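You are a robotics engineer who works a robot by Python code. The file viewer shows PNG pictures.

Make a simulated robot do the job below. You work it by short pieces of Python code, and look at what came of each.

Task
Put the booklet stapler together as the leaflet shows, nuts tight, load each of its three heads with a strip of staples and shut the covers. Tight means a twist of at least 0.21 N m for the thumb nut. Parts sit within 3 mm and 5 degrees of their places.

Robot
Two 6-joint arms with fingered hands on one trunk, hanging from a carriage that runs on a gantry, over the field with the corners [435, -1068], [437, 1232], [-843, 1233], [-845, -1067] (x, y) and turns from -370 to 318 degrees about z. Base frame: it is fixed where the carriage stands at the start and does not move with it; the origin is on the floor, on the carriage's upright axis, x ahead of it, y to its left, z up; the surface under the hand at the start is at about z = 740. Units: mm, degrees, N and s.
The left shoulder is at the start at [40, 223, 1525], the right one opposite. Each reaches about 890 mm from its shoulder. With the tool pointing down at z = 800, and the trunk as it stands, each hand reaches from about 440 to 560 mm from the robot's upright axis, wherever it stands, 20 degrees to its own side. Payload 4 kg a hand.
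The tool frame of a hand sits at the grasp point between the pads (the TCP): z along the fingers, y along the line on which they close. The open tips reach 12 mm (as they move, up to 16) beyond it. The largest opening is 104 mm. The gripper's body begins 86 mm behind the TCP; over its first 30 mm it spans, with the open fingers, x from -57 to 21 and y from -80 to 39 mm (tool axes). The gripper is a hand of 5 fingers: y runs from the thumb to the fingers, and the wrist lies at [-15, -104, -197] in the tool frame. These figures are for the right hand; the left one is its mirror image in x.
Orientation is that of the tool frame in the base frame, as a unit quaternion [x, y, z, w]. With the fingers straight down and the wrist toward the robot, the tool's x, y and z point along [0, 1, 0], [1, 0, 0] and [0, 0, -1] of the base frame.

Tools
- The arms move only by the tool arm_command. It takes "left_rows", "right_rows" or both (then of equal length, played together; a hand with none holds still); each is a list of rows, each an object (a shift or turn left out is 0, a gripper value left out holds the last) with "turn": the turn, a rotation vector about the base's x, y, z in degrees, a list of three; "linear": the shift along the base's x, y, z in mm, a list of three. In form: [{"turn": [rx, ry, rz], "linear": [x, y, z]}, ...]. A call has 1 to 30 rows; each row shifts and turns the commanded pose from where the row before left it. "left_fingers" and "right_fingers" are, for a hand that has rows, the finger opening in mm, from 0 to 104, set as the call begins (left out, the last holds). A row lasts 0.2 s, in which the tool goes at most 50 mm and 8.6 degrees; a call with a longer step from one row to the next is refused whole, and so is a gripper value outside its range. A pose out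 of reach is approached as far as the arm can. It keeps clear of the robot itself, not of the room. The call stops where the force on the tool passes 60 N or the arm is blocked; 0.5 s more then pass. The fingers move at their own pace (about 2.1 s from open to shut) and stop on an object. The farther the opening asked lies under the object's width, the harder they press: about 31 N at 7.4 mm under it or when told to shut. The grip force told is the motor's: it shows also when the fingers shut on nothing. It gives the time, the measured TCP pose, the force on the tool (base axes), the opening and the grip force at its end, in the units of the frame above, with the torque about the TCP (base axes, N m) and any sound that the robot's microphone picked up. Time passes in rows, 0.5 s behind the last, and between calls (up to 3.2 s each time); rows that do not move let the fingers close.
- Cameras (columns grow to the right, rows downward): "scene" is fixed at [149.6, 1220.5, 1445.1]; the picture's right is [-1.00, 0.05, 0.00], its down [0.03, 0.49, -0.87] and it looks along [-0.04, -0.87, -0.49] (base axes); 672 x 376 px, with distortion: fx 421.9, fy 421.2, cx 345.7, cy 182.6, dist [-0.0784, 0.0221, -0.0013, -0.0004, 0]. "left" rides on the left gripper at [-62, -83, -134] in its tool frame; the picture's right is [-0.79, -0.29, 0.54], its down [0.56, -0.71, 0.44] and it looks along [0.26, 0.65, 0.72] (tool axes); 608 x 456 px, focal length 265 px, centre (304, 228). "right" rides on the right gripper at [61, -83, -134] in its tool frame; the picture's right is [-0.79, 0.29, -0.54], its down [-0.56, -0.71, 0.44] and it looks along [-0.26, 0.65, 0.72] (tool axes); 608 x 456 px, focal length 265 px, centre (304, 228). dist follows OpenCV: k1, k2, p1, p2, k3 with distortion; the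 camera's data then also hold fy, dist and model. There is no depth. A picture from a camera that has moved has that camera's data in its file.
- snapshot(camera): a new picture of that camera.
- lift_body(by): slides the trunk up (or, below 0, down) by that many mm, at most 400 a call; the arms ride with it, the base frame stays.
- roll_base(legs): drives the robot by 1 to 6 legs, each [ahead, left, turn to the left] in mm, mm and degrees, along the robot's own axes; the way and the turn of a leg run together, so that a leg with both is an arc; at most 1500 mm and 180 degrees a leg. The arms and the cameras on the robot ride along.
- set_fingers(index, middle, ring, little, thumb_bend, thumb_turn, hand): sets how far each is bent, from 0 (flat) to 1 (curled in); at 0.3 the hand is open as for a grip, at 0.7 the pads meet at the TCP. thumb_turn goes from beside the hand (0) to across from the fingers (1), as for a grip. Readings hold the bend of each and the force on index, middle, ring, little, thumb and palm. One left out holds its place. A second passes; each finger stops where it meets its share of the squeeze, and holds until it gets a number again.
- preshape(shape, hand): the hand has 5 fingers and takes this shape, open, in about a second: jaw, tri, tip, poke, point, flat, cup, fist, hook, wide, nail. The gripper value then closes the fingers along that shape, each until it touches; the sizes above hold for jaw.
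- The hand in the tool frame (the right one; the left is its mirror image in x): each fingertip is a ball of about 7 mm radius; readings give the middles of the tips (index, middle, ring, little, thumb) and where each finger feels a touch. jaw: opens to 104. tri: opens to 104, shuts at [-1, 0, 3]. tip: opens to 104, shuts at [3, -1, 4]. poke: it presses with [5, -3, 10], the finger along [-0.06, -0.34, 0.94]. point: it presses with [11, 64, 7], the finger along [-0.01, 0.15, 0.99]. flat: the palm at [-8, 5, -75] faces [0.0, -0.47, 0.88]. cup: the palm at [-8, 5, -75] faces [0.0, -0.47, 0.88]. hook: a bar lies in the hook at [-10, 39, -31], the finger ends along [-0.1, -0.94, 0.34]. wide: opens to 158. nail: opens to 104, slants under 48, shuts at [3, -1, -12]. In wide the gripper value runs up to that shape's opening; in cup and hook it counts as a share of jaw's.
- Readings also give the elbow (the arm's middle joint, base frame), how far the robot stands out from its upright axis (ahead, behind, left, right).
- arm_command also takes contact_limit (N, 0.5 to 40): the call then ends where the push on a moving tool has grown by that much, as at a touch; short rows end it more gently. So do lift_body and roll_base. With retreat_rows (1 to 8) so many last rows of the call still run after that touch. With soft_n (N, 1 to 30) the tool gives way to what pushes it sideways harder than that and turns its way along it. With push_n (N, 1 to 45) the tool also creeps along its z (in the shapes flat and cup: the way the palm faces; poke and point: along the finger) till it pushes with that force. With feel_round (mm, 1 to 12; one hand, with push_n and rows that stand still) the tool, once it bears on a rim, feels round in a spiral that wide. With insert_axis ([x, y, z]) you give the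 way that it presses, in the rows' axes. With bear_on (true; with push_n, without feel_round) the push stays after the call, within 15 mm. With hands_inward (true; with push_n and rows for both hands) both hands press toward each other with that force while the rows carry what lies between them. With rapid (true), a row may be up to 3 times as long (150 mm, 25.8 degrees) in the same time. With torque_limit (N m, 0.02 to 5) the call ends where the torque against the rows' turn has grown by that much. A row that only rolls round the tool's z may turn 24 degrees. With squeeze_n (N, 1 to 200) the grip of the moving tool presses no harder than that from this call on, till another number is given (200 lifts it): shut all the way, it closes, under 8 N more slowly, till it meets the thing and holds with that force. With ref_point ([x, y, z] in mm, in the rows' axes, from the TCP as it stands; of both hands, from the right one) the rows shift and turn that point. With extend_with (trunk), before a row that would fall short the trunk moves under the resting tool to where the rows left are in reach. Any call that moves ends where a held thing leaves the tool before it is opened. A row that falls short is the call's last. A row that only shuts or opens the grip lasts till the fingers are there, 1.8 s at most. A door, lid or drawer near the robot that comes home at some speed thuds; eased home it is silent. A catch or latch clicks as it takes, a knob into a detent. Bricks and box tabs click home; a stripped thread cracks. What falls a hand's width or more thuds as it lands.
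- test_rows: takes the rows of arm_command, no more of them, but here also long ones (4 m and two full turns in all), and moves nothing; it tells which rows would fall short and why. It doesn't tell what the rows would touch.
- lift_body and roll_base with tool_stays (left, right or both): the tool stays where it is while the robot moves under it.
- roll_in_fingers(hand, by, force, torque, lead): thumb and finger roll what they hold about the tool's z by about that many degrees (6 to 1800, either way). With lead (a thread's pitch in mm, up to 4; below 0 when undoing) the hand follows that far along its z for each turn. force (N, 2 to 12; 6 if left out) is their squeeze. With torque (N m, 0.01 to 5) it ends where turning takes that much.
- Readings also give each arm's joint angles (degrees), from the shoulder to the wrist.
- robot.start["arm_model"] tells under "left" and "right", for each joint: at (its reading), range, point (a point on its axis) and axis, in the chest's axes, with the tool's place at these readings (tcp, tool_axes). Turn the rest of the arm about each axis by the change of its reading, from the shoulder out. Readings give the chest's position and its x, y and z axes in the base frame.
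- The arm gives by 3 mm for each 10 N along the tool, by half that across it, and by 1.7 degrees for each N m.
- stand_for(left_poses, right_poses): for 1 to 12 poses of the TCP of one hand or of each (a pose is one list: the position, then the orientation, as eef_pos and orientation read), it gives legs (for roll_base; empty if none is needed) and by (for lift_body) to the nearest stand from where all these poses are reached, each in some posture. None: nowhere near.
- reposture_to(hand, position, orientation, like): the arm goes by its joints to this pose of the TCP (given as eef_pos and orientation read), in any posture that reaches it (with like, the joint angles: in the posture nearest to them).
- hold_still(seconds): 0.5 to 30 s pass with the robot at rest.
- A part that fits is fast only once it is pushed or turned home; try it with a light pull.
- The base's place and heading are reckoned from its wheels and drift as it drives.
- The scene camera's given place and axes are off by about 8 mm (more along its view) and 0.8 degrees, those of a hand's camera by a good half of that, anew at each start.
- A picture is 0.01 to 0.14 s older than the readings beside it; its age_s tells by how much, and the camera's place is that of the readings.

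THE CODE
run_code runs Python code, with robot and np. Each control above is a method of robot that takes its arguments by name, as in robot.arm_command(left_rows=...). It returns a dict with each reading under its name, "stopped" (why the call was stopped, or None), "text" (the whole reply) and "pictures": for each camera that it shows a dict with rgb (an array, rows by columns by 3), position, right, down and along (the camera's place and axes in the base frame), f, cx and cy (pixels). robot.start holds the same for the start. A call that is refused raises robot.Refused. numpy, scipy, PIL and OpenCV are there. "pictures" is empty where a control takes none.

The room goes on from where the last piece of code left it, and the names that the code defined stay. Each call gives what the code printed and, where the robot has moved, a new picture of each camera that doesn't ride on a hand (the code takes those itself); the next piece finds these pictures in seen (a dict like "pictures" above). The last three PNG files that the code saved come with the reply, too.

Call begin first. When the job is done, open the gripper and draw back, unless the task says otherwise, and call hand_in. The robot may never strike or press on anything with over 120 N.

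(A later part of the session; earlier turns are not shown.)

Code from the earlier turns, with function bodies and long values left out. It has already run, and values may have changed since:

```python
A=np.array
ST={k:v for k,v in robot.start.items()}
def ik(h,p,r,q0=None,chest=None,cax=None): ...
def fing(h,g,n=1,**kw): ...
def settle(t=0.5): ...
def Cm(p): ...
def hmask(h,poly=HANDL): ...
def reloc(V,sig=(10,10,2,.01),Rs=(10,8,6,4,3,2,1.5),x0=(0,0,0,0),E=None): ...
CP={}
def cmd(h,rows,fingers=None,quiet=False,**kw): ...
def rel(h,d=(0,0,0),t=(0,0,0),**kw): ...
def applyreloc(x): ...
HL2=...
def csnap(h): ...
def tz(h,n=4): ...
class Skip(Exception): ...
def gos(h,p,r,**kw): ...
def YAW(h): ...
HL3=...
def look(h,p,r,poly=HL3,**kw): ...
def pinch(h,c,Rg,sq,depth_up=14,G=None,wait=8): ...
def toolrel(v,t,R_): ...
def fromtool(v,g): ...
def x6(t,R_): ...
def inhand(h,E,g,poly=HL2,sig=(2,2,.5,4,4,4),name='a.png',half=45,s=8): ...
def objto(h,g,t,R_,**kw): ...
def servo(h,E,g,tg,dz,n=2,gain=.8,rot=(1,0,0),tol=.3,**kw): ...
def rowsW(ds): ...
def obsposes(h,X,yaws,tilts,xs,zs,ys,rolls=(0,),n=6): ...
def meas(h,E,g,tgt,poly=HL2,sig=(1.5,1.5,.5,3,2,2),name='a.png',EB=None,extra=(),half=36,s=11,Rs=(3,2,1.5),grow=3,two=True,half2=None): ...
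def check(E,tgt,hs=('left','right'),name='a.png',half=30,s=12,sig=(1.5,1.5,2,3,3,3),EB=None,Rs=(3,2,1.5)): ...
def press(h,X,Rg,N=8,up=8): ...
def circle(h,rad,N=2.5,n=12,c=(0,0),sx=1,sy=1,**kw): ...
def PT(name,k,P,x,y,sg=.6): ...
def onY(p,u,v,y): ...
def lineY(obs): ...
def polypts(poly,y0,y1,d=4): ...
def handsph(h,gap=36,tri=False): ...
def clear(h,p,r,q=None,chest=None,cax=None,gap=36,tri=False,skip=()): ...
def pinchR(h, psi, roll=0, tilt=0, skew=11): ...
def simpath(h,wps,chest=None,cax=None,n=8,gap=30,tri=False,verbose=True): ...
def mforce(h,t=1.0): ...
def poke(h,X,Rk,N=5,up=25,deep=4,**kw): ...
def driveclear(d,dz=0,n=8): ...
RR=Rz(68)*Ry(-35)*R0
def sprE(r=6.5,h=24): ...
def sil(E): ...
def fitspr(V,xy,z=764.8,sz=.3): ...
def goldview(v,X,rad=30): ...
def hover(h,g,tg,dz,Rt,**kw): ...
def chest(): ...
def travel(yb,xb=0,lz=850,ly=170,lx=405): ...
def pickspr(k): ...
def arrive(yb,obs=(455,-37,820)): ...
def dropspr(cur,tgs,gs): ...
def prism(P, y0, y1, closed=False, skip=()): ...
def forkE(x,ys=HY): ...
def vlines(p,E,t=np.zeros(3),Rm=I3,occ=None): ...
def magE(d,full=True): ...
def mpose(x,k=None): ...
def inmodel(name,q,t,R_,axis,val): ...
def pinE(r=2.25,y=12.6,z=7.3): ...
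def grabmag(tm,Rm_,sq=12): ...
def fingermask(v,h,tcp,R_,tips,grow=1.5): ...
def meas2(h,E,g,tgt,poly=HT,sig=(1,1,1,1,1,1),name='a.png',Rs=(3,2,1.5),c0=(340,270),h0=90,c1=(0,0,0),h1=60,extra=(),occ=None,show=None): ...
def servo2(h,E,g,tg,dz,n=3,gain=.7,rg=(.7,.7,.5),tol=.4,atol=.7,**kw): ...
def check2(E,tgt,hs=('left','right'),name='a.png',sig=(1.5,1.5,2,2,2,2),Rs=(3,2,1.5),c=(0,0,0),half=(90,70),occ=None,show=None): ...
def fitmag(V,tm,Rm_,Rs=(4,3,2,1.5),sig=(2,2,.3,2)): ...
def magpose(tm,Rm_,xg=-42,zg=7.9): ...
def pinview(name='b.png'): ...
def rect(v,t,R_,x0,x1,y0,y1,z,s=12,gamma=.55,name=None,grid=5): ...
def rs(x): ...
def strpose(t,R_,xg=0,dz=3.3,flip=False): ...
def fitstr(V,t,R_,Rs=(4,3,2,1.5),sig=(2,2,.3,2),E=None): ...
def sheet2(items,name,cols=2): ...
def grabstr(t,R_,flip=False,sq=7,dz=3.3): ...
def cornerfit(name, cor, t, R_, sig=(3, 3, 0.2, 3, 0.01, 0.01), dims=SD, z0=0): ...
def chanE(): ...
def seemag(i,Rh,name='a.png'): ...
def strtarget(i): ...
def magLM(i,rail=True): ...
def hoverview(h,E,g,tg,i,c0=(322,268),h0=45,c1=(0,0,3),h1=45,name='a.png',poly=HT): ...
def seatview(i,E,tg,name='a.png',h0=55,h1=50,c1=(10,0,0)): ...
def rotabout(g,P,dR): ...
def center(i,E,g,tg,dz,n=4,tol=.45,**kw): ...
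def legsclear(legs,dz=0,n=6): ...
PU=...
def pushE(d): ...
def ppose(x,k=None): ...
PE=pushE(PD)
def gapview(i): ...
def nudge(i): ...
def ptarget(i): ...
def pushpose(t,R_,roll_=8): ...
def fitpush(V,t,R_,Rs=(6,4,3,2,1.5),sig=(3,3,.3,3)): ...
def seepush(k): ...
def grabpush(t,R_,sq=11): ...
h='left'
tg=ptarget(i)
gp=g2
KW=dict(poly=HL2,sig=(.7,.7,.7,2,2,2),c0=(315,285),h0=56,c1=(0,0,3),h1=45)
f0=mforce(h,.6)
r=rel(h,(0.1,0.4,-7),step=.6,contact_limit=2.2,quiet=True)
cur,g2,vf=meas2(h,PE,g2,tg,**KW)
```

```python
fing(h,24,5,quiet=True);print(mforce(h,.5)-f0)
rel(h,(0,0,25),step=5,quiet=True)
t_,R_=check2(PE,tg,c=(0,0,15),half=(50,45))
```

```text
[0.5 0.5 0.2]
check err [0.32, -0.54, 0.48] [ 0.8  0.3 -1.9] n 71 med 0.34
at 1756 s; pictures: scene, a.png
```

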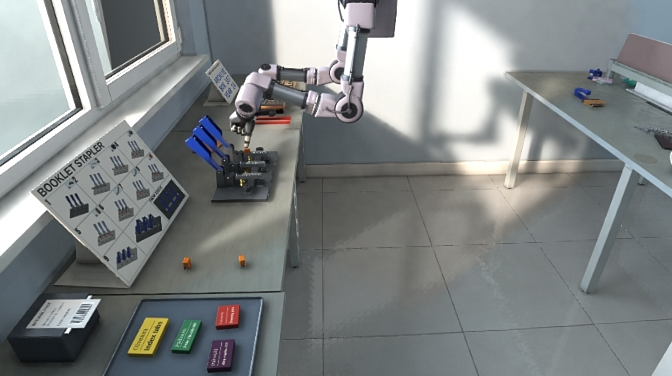

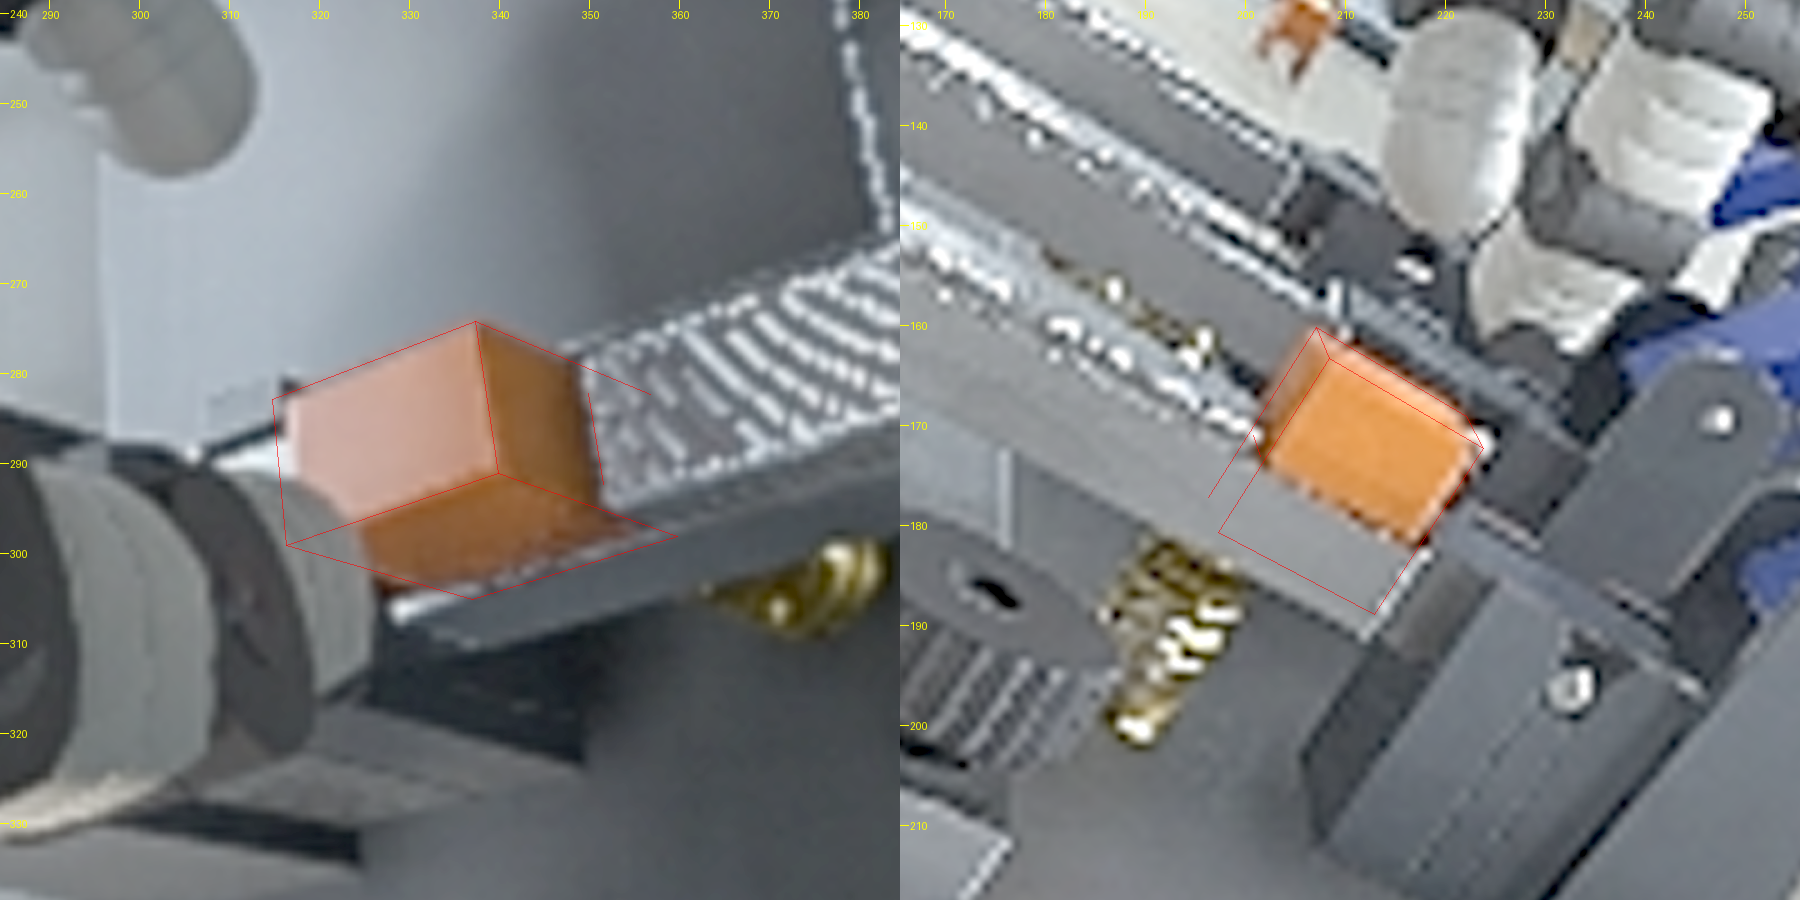

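```python
rel(h,(-15,0,30),step=10,quiet=True)
travel(55,-23,865)
t_,R_=seepush('p2');print(t_,R_.as_euler('ZYX',degrees=True))
```

```text
{'left': {'covers': 76, 'forks': 74, 'leaf': 218, 'wall': 364, 'nuts': 70, 'plate': 86, 'table': 125}, 'right': {'covers': 87, 'forks': 83, 'leaf': 235, 'wall': 363, 'nuts': 72, 'plate': 88, 'table': 122}}
base [-13.7, 58.0, -1.0] [-16.4, 59.2, 1326.4] None L [387.5 230.4 864.4] R [393.7   4.6 875.6]
[366.6 387.5 844.2] [-13.9  -3.3   0.  114.1 -29.6 -70.1  31.1] e 0 margin 19 q2 -4 q6 65 jump 14 clear 104.0
[366.6 387.5 786.2] [-14.8  -2.4   0.  103.6 -31.6 -60.4  37.7] e 0 margin 20 q2 -3 q6 60 jump 1 clear 46.0
[366.6 387.5 764.2] [-14.6  -2.1   0.   99.1 -32.7 -56.8  40.4] e 0 margin 21 q2 -2 q6 57 jump 1 clear 24.0
fit [366.32, 386.17, 740.65, -73.35] sd [0.16, 0.32, 0.3, 1.22] n 47 / 47 med 0.27
fit [366.3, 386.14, 740.45, -72.95] sd [0.16, 0.38, 0.48, 0.98] n 83 / 83 med 0.28
[366.3 386.1 740.5] [-72.9   0.    0. ]
at 1769 s; pictures: scene, a.png
```

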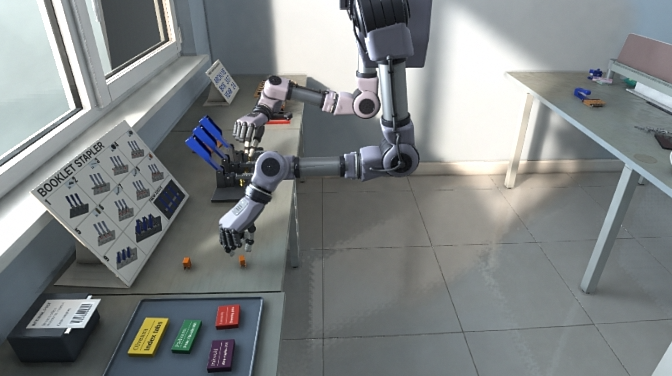

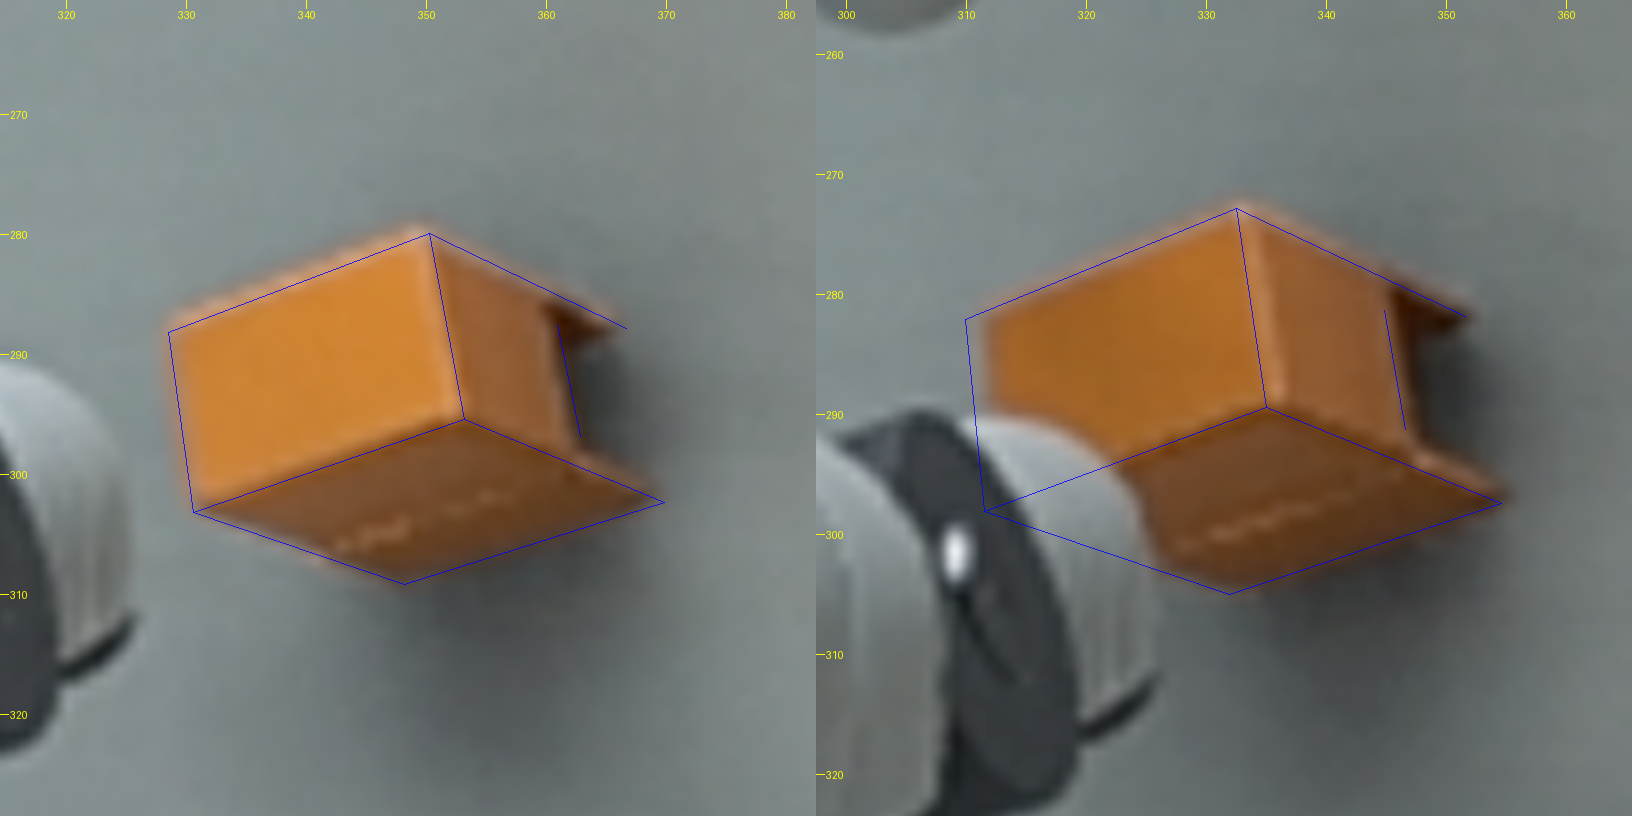

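```python
v=csnap(h);v['mask']=hmask(h,HL3)
t2,R2=fitpush([v],A([t_[0],t_[1],740.6]),R_,Rs=(3,2,1.5),sig=(2,2,.2,1.5))
gp,v2=grabpush((t2+t_)/2,R_)
```

```text
fit [366.21, 385.62, 740.59, -72.7] sd [0.18, 0.36, 0.2, 1.12] n 38 / 38 med 0.25
l p=[366.5 388.9 765.7] ZYX=[32.  -1.7  7.9] F=[ 0.4 -0.8 -0.1] T=[-0.03, -0.03, 0.0] gap=6.1 gf=10.8 ff=[11.0, 0.0, 0.0, 0.1, 11.0, 0.1]
[[-5.8, 7.7, 4.0], [9.6, -3.3, -58.9], [26.8, -5.1, -65.1], [43.3, -7.4, -69.8], [0.8, -12.6, 1.9]] [[-5.2, 5.0, 4.4], None, None, None, [-1.2, -7.9, 1.9]]
fit [365.74, 387.03, 740.61, 105.26, -0.69, 1.07] sd [0.39, 0.63, 0.29, 1.92, 1.24, 1.14] n 36 / 40 med 0.31
fit [365.31, 386.71, 762.38, 106.13, -0.36, 1.91] sd [0.31, 0.53, 0.29, 1.57, 1.16, 1.1] n 38 / 43 med 0.26
[-4.1 -2.3 24.8] [-4.1 -1.9 24.8] [-74.2  -3.4   7. ]
at 1778 s; pictures: scene, a.png
```

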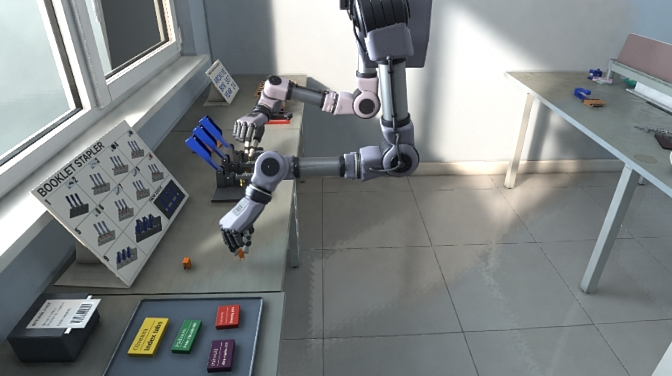

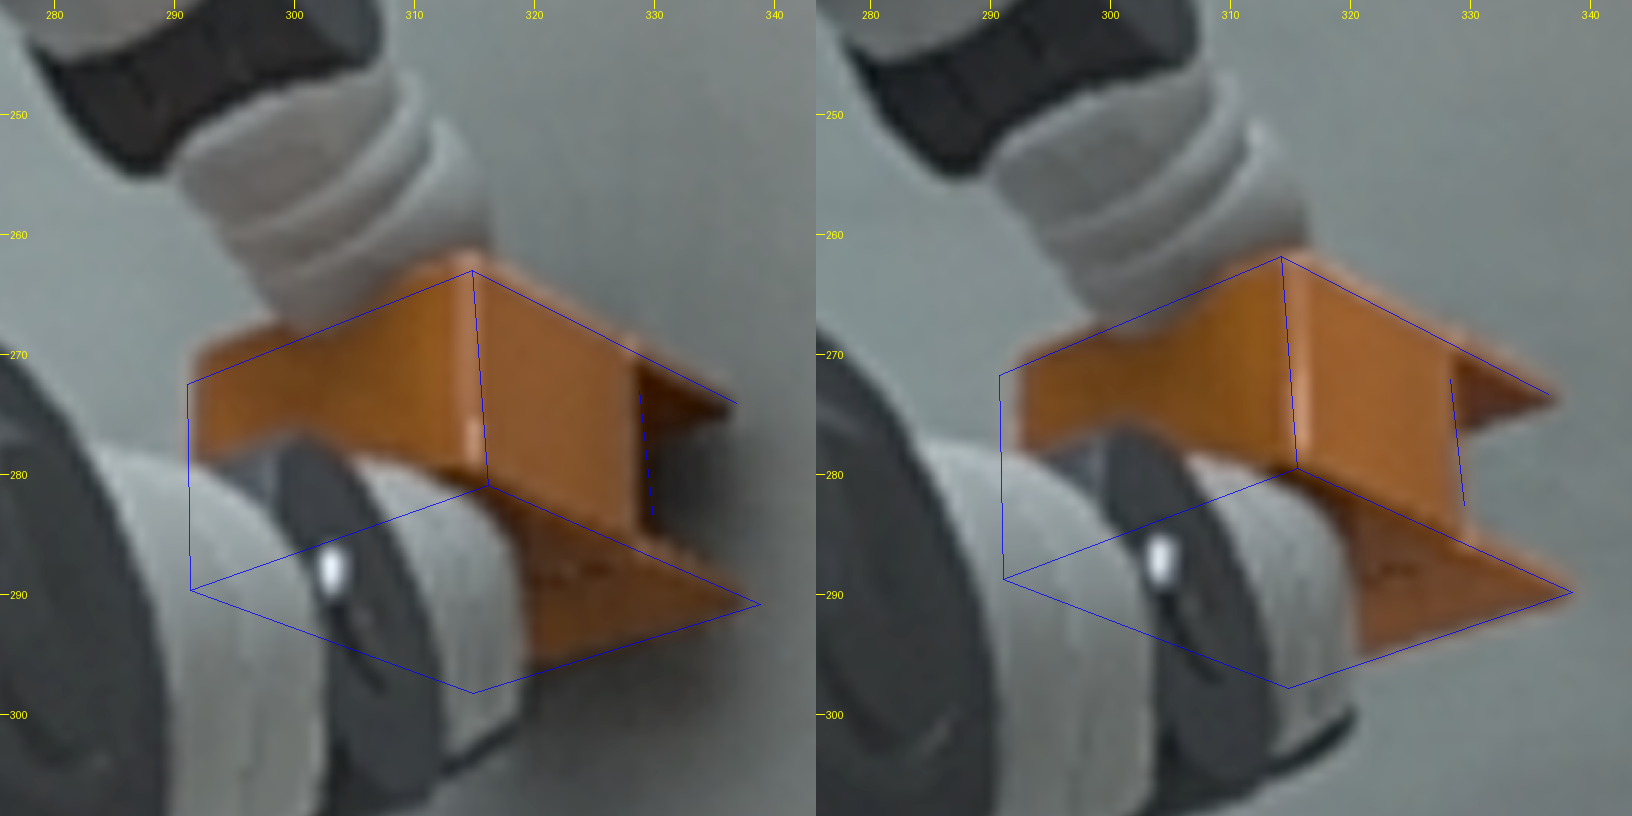

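```python
def carry(i,yb,obs,g):
    p=CP[h][0];gos(h,(p[0],p[1],865),CP[h][1],step=15,quiet=True)
    Rp=g[1].inv();b=chest()
    w=simpath(h,[(A([b[0]+405,b[1]+200,865]),Rp)],gap=12);assert w[:,0].max()<1 and w[:,2].min()>-10.5 and w[:,5].min()>30
    gos(h,A([b[0]+405,b[1]+200,865]),Rp,quiet=True)
    travel(yb,0,865)
    settle();V=[csnap('left'),csnap('right')]
    x=reloc(V);applyreloc(x)
    b=chest();p=A([obs[0],b[1]+obs[1],obs[2]]);w=simpath('right',[(p,RR)],gap=20);assert w[:,5].min()>12
    gos('right',p,RR,quiet=True)
    tg=ptarget(i);Rt=tg[1]*g[1].inv();pt=tg[0]-Rt.apply(g[0])
    w=simpath(h,[(pt+[-10,0,48],Rt),(pt+[0,0,22],Rt),(pt,Rt)],gap=24);assert w[:,0].max()<1 and w[:,2].min()>-10.5
    gos(h,pt+[-10,0,48],Rt,quiet=True,step=15)
    gos(h,pt+[0,0,22],Rt,quiet=True,step=6)
    return tg
i=1;tg=carry(1,-262,(456,-36,828),gp)
cur,g2,vf=meas2(h,PE,gp,tg,poly=HL2,sig=(1,1,1.2,2,2,2),c0=(315,285),h0=56,c1=(0,0,3),h1=45)
```

```text
[388.8 260.7 865. ] [ -4.   11.3   0.  118.9  46.4 -90.  -61.8] e 0 margin 18 q2 -3 q6 68 jump 13 clear 124.0
{'left': {'covers': 72, 'forks': 73, 'leaf': 209, 'wall': 360, 'nuts': 71, 'plate': 86, 'table': 126}, 'right': {'covers': 81, 'forks': 78, 'leaf': 228, 'wall': 360, 'nuts': 72, 'plate': 88, 'table': 122}}
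base [-5.2, -265.0, -1.1] [-6.2, -266.7, 1324.5] None L [399.1 -98.1 863.6] R [ 404.1 -323.   875.9]
fit [-0.55, 1.01, -0.13, -0.0] sd [0.06, 0.08, 0.04, 0.01] n 790 / 876 med 0.4
TW [-0.4  0.6  0.6] -0.16
[ 456.  -303.5  828. ] [  3.3  -4.4   0.   93.1  64.4 -72.7 -77.1] e 0 margin 19 q2 -4 q6 73 jump 2 clear 73.0
[424.9 -88.4 855.3] [  0.4   5.1   0.  113.6  40.9 -91.3 -64.5] e 0 margin 22 q2 4 q6 91 jump 1 clear 50.0
[434.9 -88.4 829.3] [  1.4   4.6   0.  107.7  40.4 -87.8 -67.8] e 0 margin 24 q2 5 q6 88 jump 1 clear 27.0
[434.9 -88.4 807.3] [  1.2   4.3   0.  104.1  40.3 -84.9 -70.4] e 0 margin 27 q2 4 q6 85 jump 0 clear 12.0
  tool [-4.6 -2.3 24.4] [ 0.1 -0.8  0.3]  err [-0.42, 1.05, 23.16] [-0.4  0.9  0. ] n 60 med 0.31 fix [-0.3  0.2 -0.1] [ 0.5  0.  -0.4]
at 1791 s; pictures: scene, a.png
```

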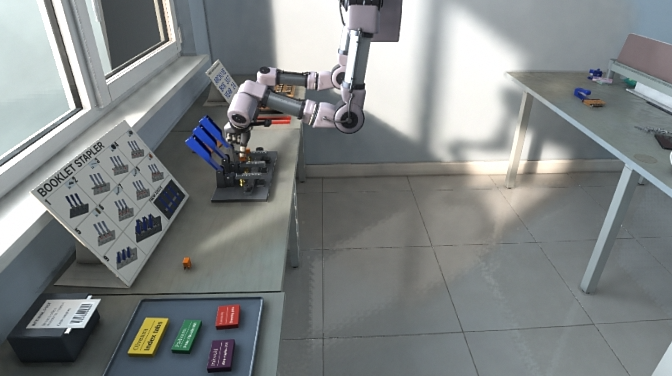

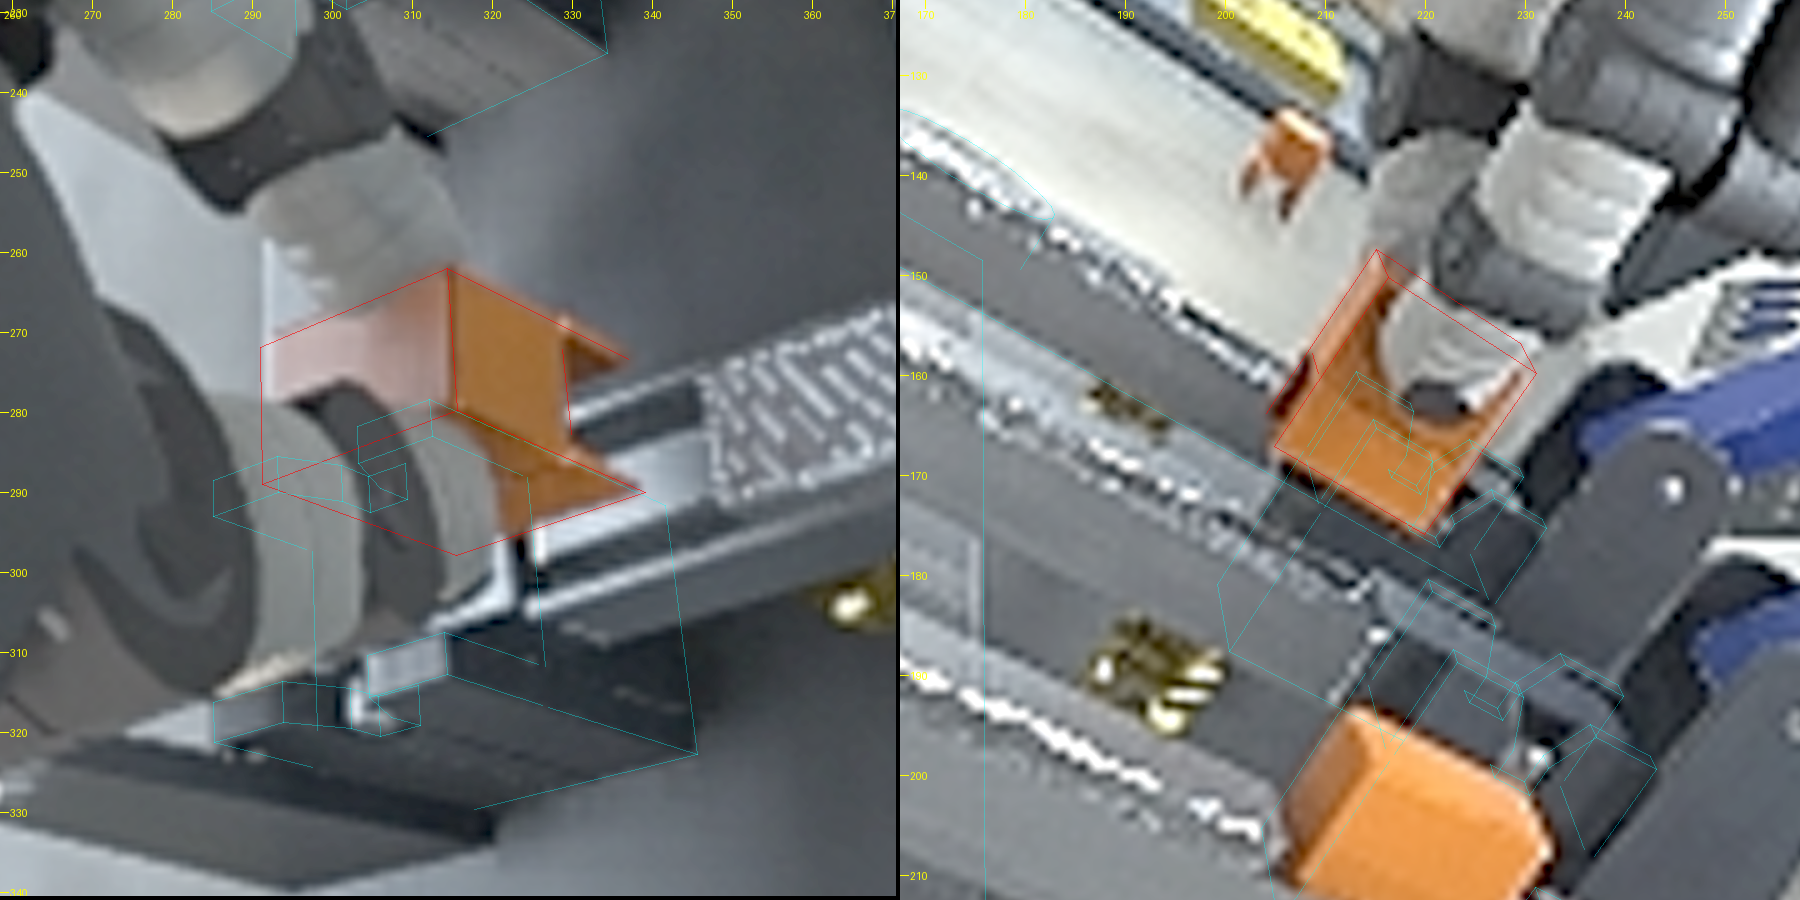

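```python
for k in range(2):
    cur,g2,vf=meas2(h,PE,g2,tg,poly=HL2,sig=(1,1,1.2,2,2,2),name=None)
gp=g2
cur,g2,vf=servo2(h,PE,gp,tg,15.5,n=5,tol=.25,atol=.7,poly=HL2,sig=(.7,.7,.7,1.5,1.5,1.5),c0=(315,285),h0=56,c1=(0,0,3),h1=45)
```

```text
tool [-4.8 -2.4 24.4] [ 0.2 -0.6  0.3]  err [-0.65, 1.03, 23.17] [-0.7  1.5  0.1] n 58 med 0.29 fix [-0.4  0.1 -0.1] [ 0.4  0.  -0.4]
  tool [-5.  -2.4 24.3] [ 0.5 -0.4  0.3]  err [-0.83, 1.01, 23.2] [-0.9  2.   0.4] n 57 med 0.34 fix [-0.4  0.1 -0.1] [ 0.4 -0.  -0.4]
  tool [-5.1 -2.4 24.3] [ 0.2 -0.2  0.1]  err [-0.88, 1.03, 23.25] [-0.9  2.2  0.5] n 57 med 0.32 fix [-0.4  0.2 -0.2] [ 0.4 -0.1 -0.4]
  tool [-4.9 -2.3 24.1] [0.3 0.3 0.2]  err [-0.68, -0.36, 16.74] [-0.5  0.1  0.5] n 58 med 0.32 fix [ 1.3 -0.1  0.1] [ 0.4 -0.3 -0.3]
  tool [-5.5 -2.1 24.4] [ 0.1  0.  -1.1]  err [-0.81, -0.79, 15.17] [ 1.2  0.5 -0. ] n 59 med 0.29 fix [0.6 0.2 0.3] [ 0.4 -0.1 -0.4]
  tool [-5.5 -2.6 24.5] [ 1.1  0.3 -0.3]  err [-0.38, 0.69, 14.92] [-0.1  0.   1.1] n 54 med 0.32 fix [0.4 0.7 0.2] [ 0.4  0.1 -0.4]
  tool [-5.4 -2.3 24. ] [-0.7 -0.3 -0.7]  err [0.69, 0.14, 16.47] [-0.1  0.2 -1.3] n 58 med 0.27 fix [1.2 0.  0. ] [ 0.4 -0.  -0.4]
  tool [-5.3 -2.4 23.9] [-0.6 -0.3 -0.7]  err [0.72, -0.44, 15.57] [-0.1  0.1 -0.7] n 59 med 0.27 fix [ 0.6 -0.1 -0.4] [ 0.4 -0.1 -0.4]
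at 1798 s; pictures: scene, a.png
```

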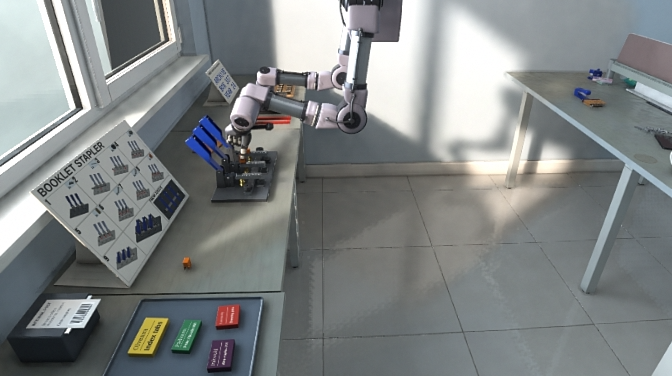

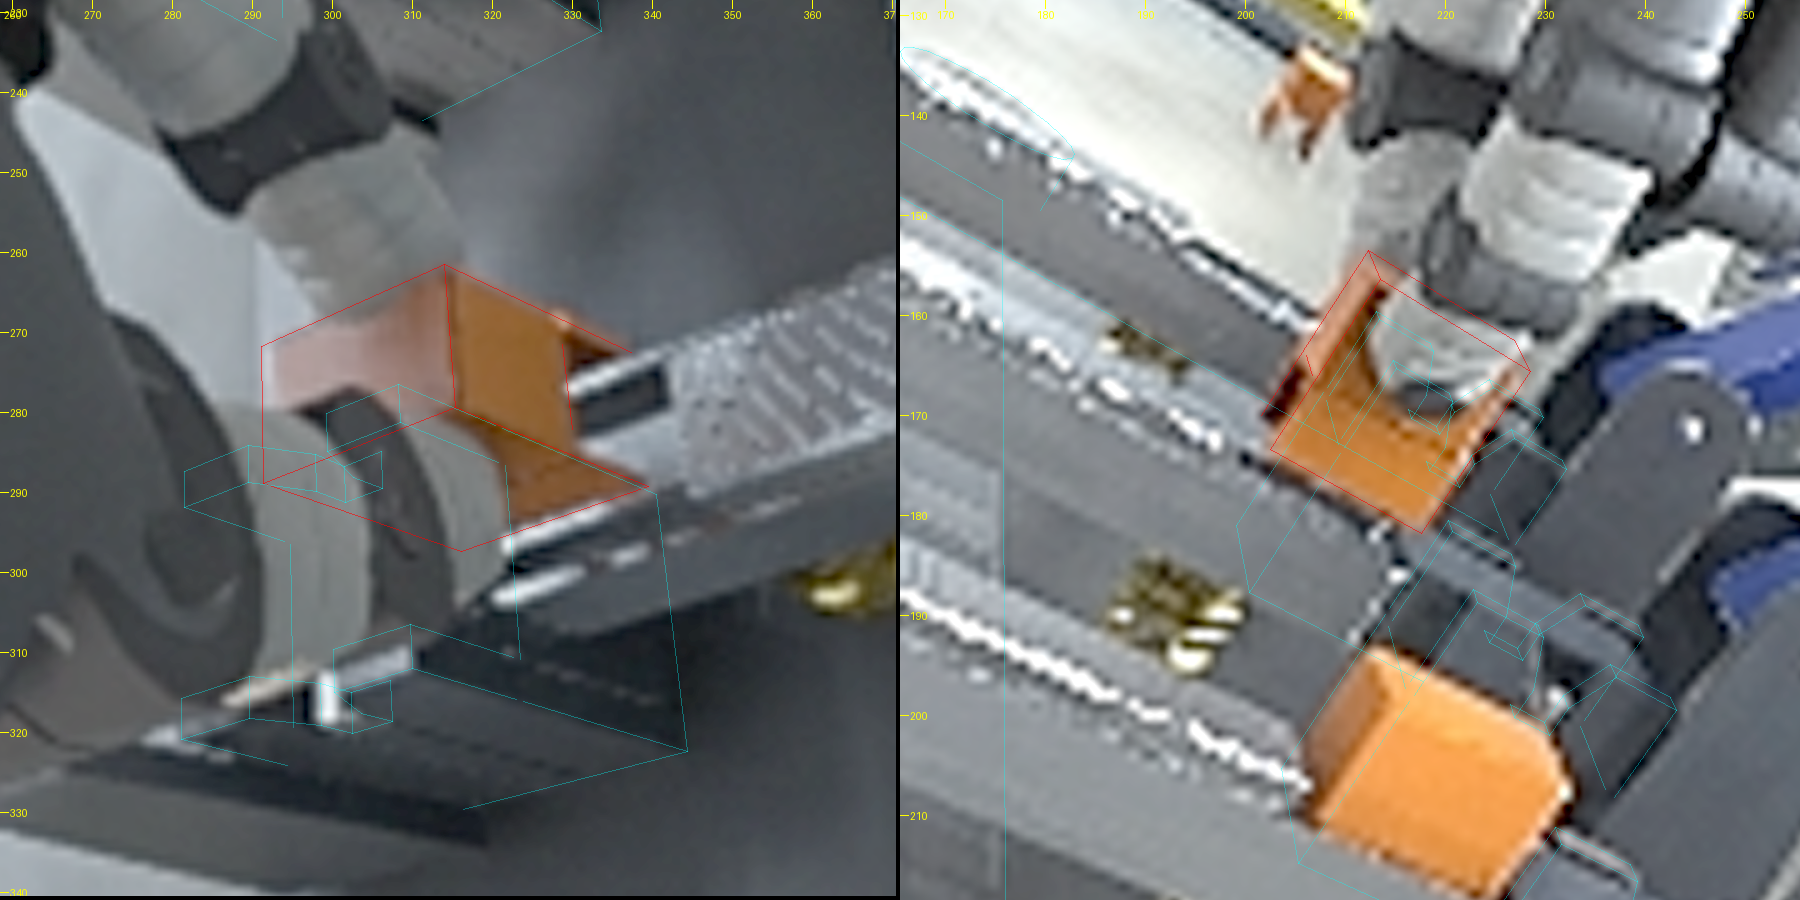

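```python
gp=g2
f0=mforce(h,.6)
def desc(e,dz,N=1.3):
    n=int(np.ceil(dz/.6));ds=[[-e[0],-e[1],-.3]]+[[0,0,-(dz-.3)/n]]*n
    r=cmd(h,rowsW(ds),contact_limit=N,quiet=True);print(r['stopped'] is not None,mforce(h,.6)-f0);return r
r=desc((.5,-.45),9.5)
cur,g2,vf=meas2(h,PE,gp,tg,**KW)
```

```text
False [0.1 0.2 0. ]
  tool [-5.4 -2.5 24.1] [ 1.  -0.1  0.4]  err [-0.36, 0.74, 6.01] [-0.4  0.6  0.3] n 51 med 0.36 fix [ 0.7 -0.1  0.3] [ 0.4 -0.2 -0.3]
at 1804 s; pictures: scene, a.png
```

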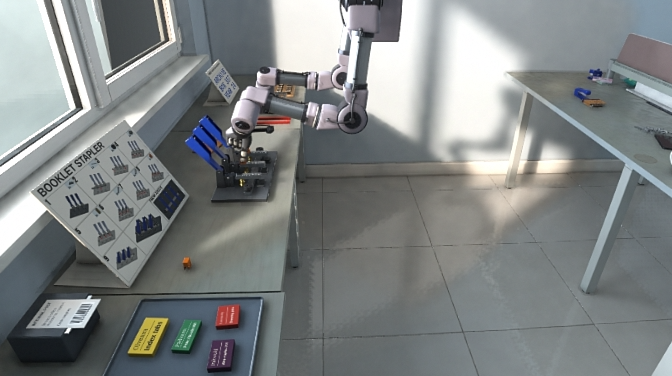

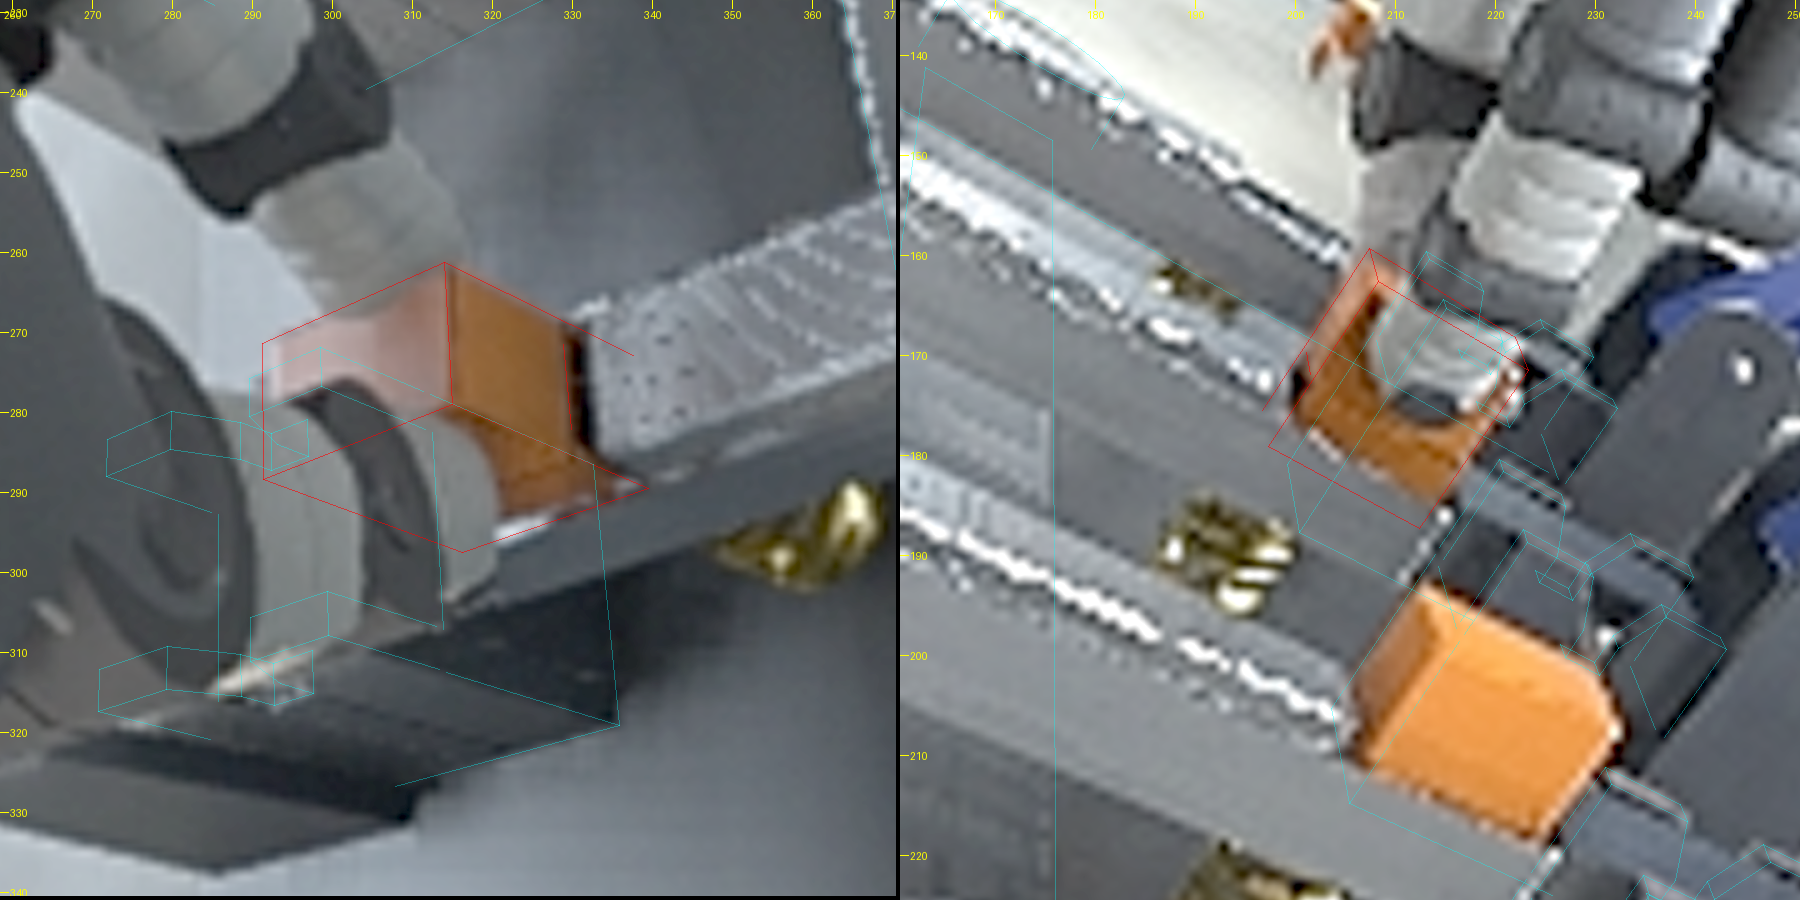

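```python
r=desc((-.1,.2),7.2,2.2)
cur,g2,vf=meas2(h,PE,g2,tg,**KW)
```

```text
True [ 0.2 -0.2  1.2]
  tool [-5.5 -2.5 23.8] [-0.8 -1.2 -0.3]  err [-0.26, 0.47, 0.89] [-0.3  1.5 -0.8] n 45 med 0.47 fix [ 0.7  1.  -0.5] [ 0.4  0.  -0.5]
at 1808 s; pictures: scene, a.png
```

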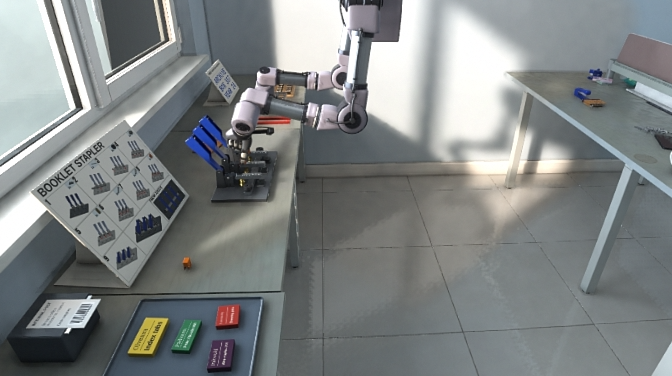

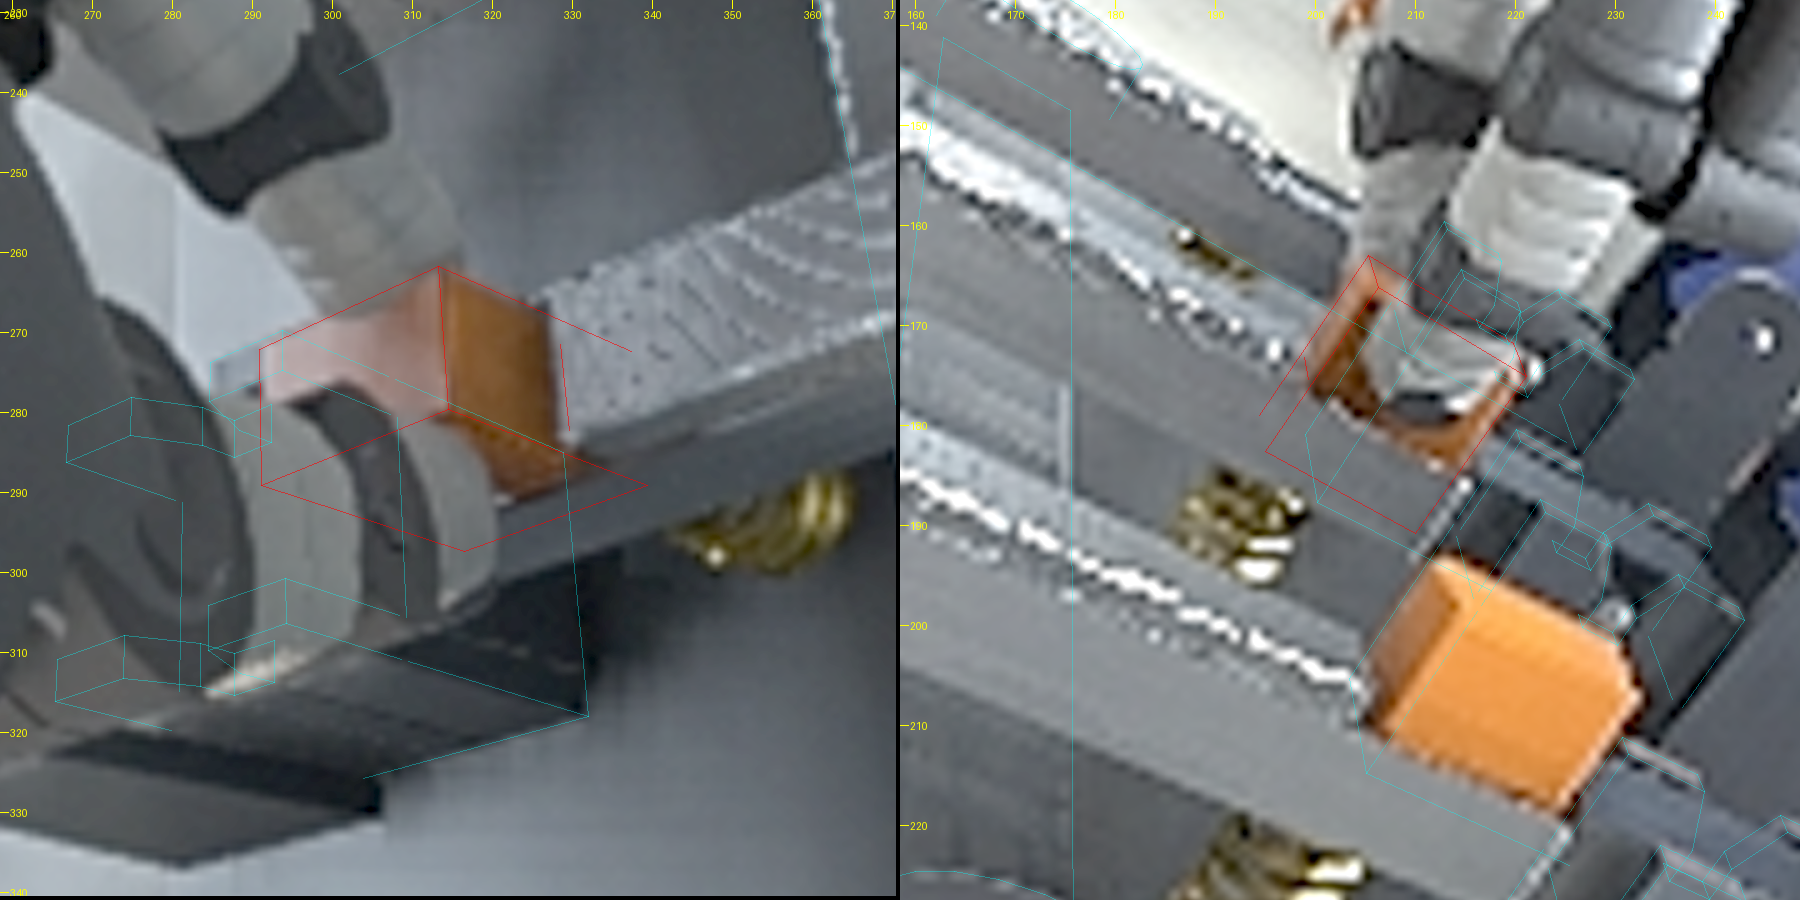

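```python
fing(h,24,5,quiet=True);print(mforce(h,.5)-f0)
rel(h,(0,0,25),step=5,quiet=True)
t_,R_=check2(PE,tg,c=(0,0,15),half=(50,45))
```

```text
[ 0.2  0.3 -0.2]
check err [0.75, -0.75, 0.43] [-1.4 -0.4 -2.3] n 66 med 0.44
at 1812 s; pictures: scene, a.png
```

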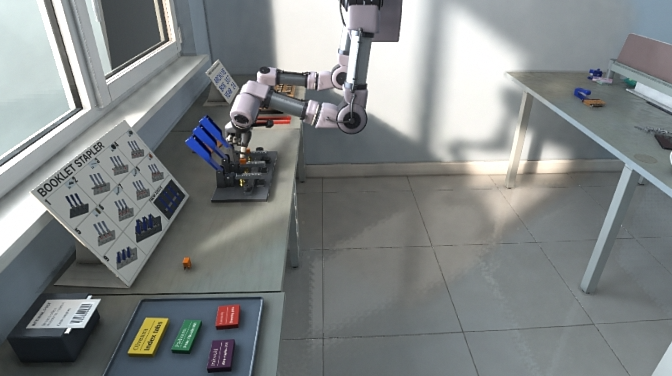

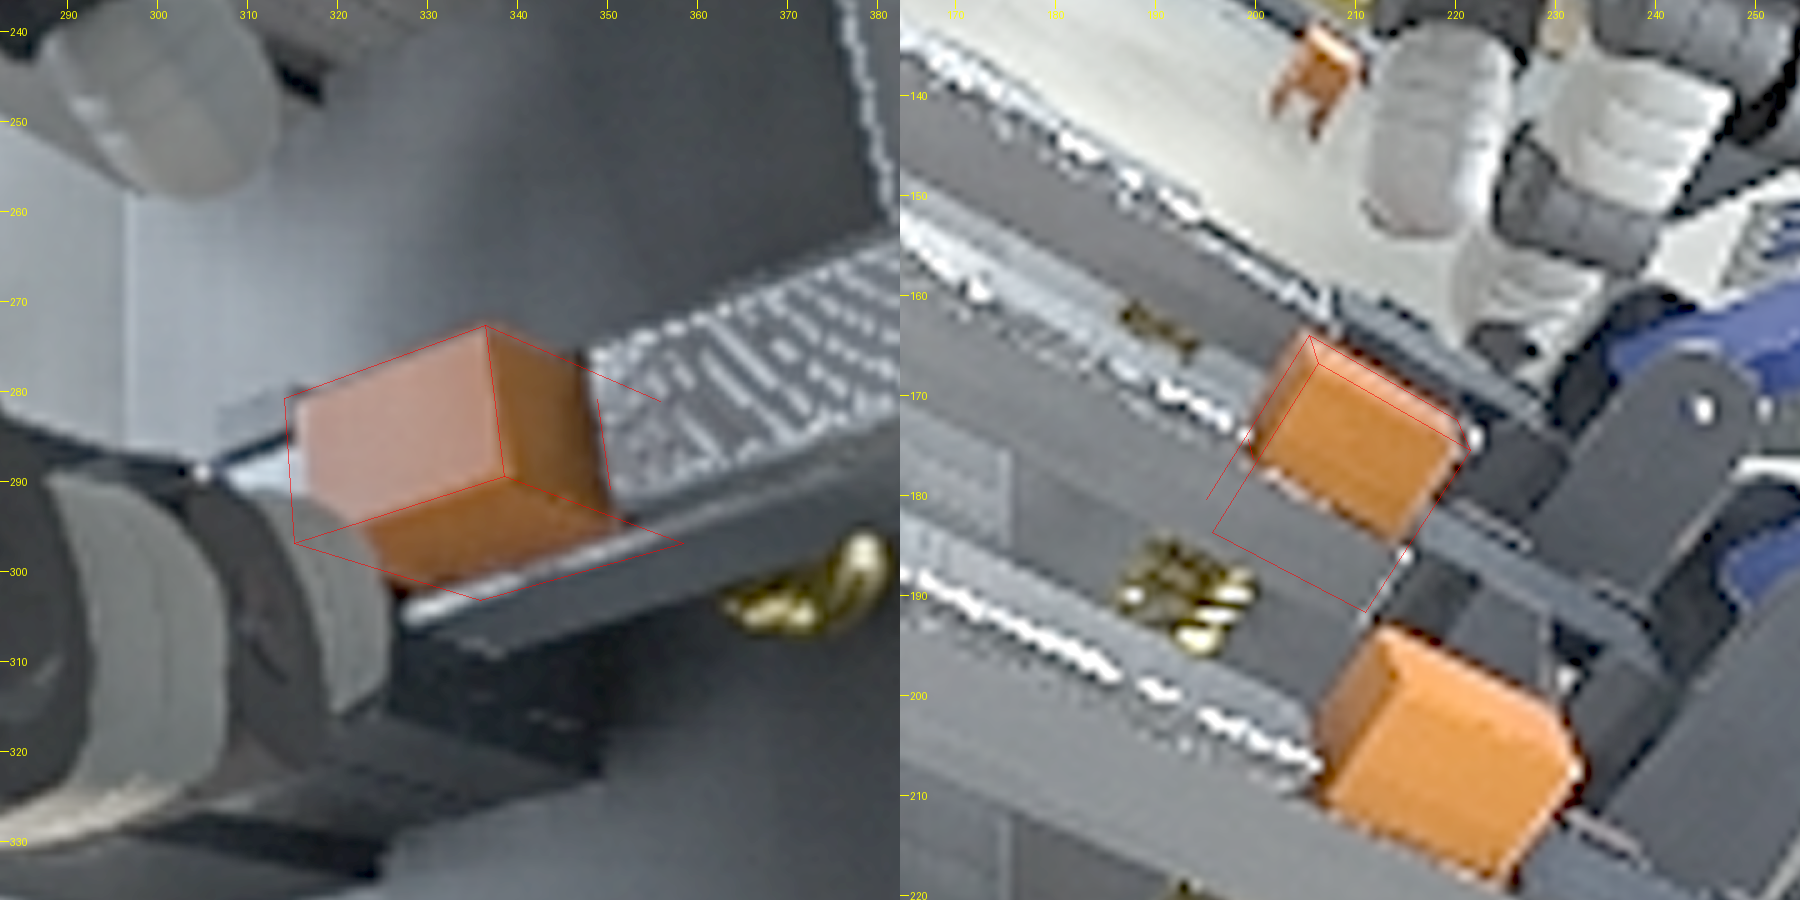

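```python
rel(h,(-15,0,30),step=10,quiet=True)
t,R_=PU['p1'];pg,Rg,psi=pushpose(t,R_);print(pg,psi)
q0=A(ST['left_joint angles'],float)
for xb in (0,20,40):
  for yb in (20,60,100):
    c=A([xb,yb,chest()[2]])
    q=A([-14,-2,0,100,-32,-57,40.]);o=[]
    for dz in (80,0):
        q,e,m=ik(h,pg+[0,0,dz],Rg,q,c);cl=clear(h,pg+[0,0,dz],Rg,q,c,gap=24);o.append((round(e,1),round(m),round(q[1]),min(v_[0] for v_ in cl.values())))
    print(xb,yb,o,q)
```

```text
[504.4 390.3 764.2] 1.5
0 20 [(np.float64(0.0), 32, 9, 104), (np.float64(0.0), 31, 8, 24)] [  2.8   7.7   0.   83.5 -13.5 -51.7  22.3]
0 60 [(np.float64(0.0), 25, 2, 104), (np.float64(0.0), 25, 2, 24)] [  2.7   2.1   0.   84.2 -19.4 -52.4  22.8]
0 100 [(np.float64(0.0), 18, -5, 104), (np.float64(0.0), 19, -4, 24)] [  2.8  -3.5   0.   83.9 -25.4 -52.5  23.6]
20 20 [(np.float64(0.0), 33, 10, 104), (np.float64(0.0), 31, 8, 24)] [ -0.7   8.    0.   87.4 -13.4 -52.1  22.7]
20 60 [(np.float64(0.0), 26, 3, 104), (np.float64(0.0), 25, 2, 24)] [ -0.6   2.1   0.   88.  -19.3 -52.8  22.8]
20 100 [(np.float64(0.0), 18, -5, 104), (np.float64(0.0), 19, -4, 24)] [ -0.5  -3.8   0.   87.7 -25.4 -52.8  23.1]
40 20 [(np.float64(0.0), 34, 11, 104), (np.float64(0.0), 31, 8, 24)] [ -4.2   8.4   0.   90.9 -13.4 -52.4  23.3]
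40 60 [(np.float64(0.0), 26, 3, 104), (np.float64(0.0), 25, 2, 24)] [ -4.    2.2   0.   91.5 -19.3 -53.   22.9]
40 100 [(np.float64(0.0), 18, -5, 104), (np.float64(0.0), 19, -4, 24)] [ -3.8  -4.1   0.   91.2 -25.5 -52.9  22.7]
at 1814 s; pictures: scene
```

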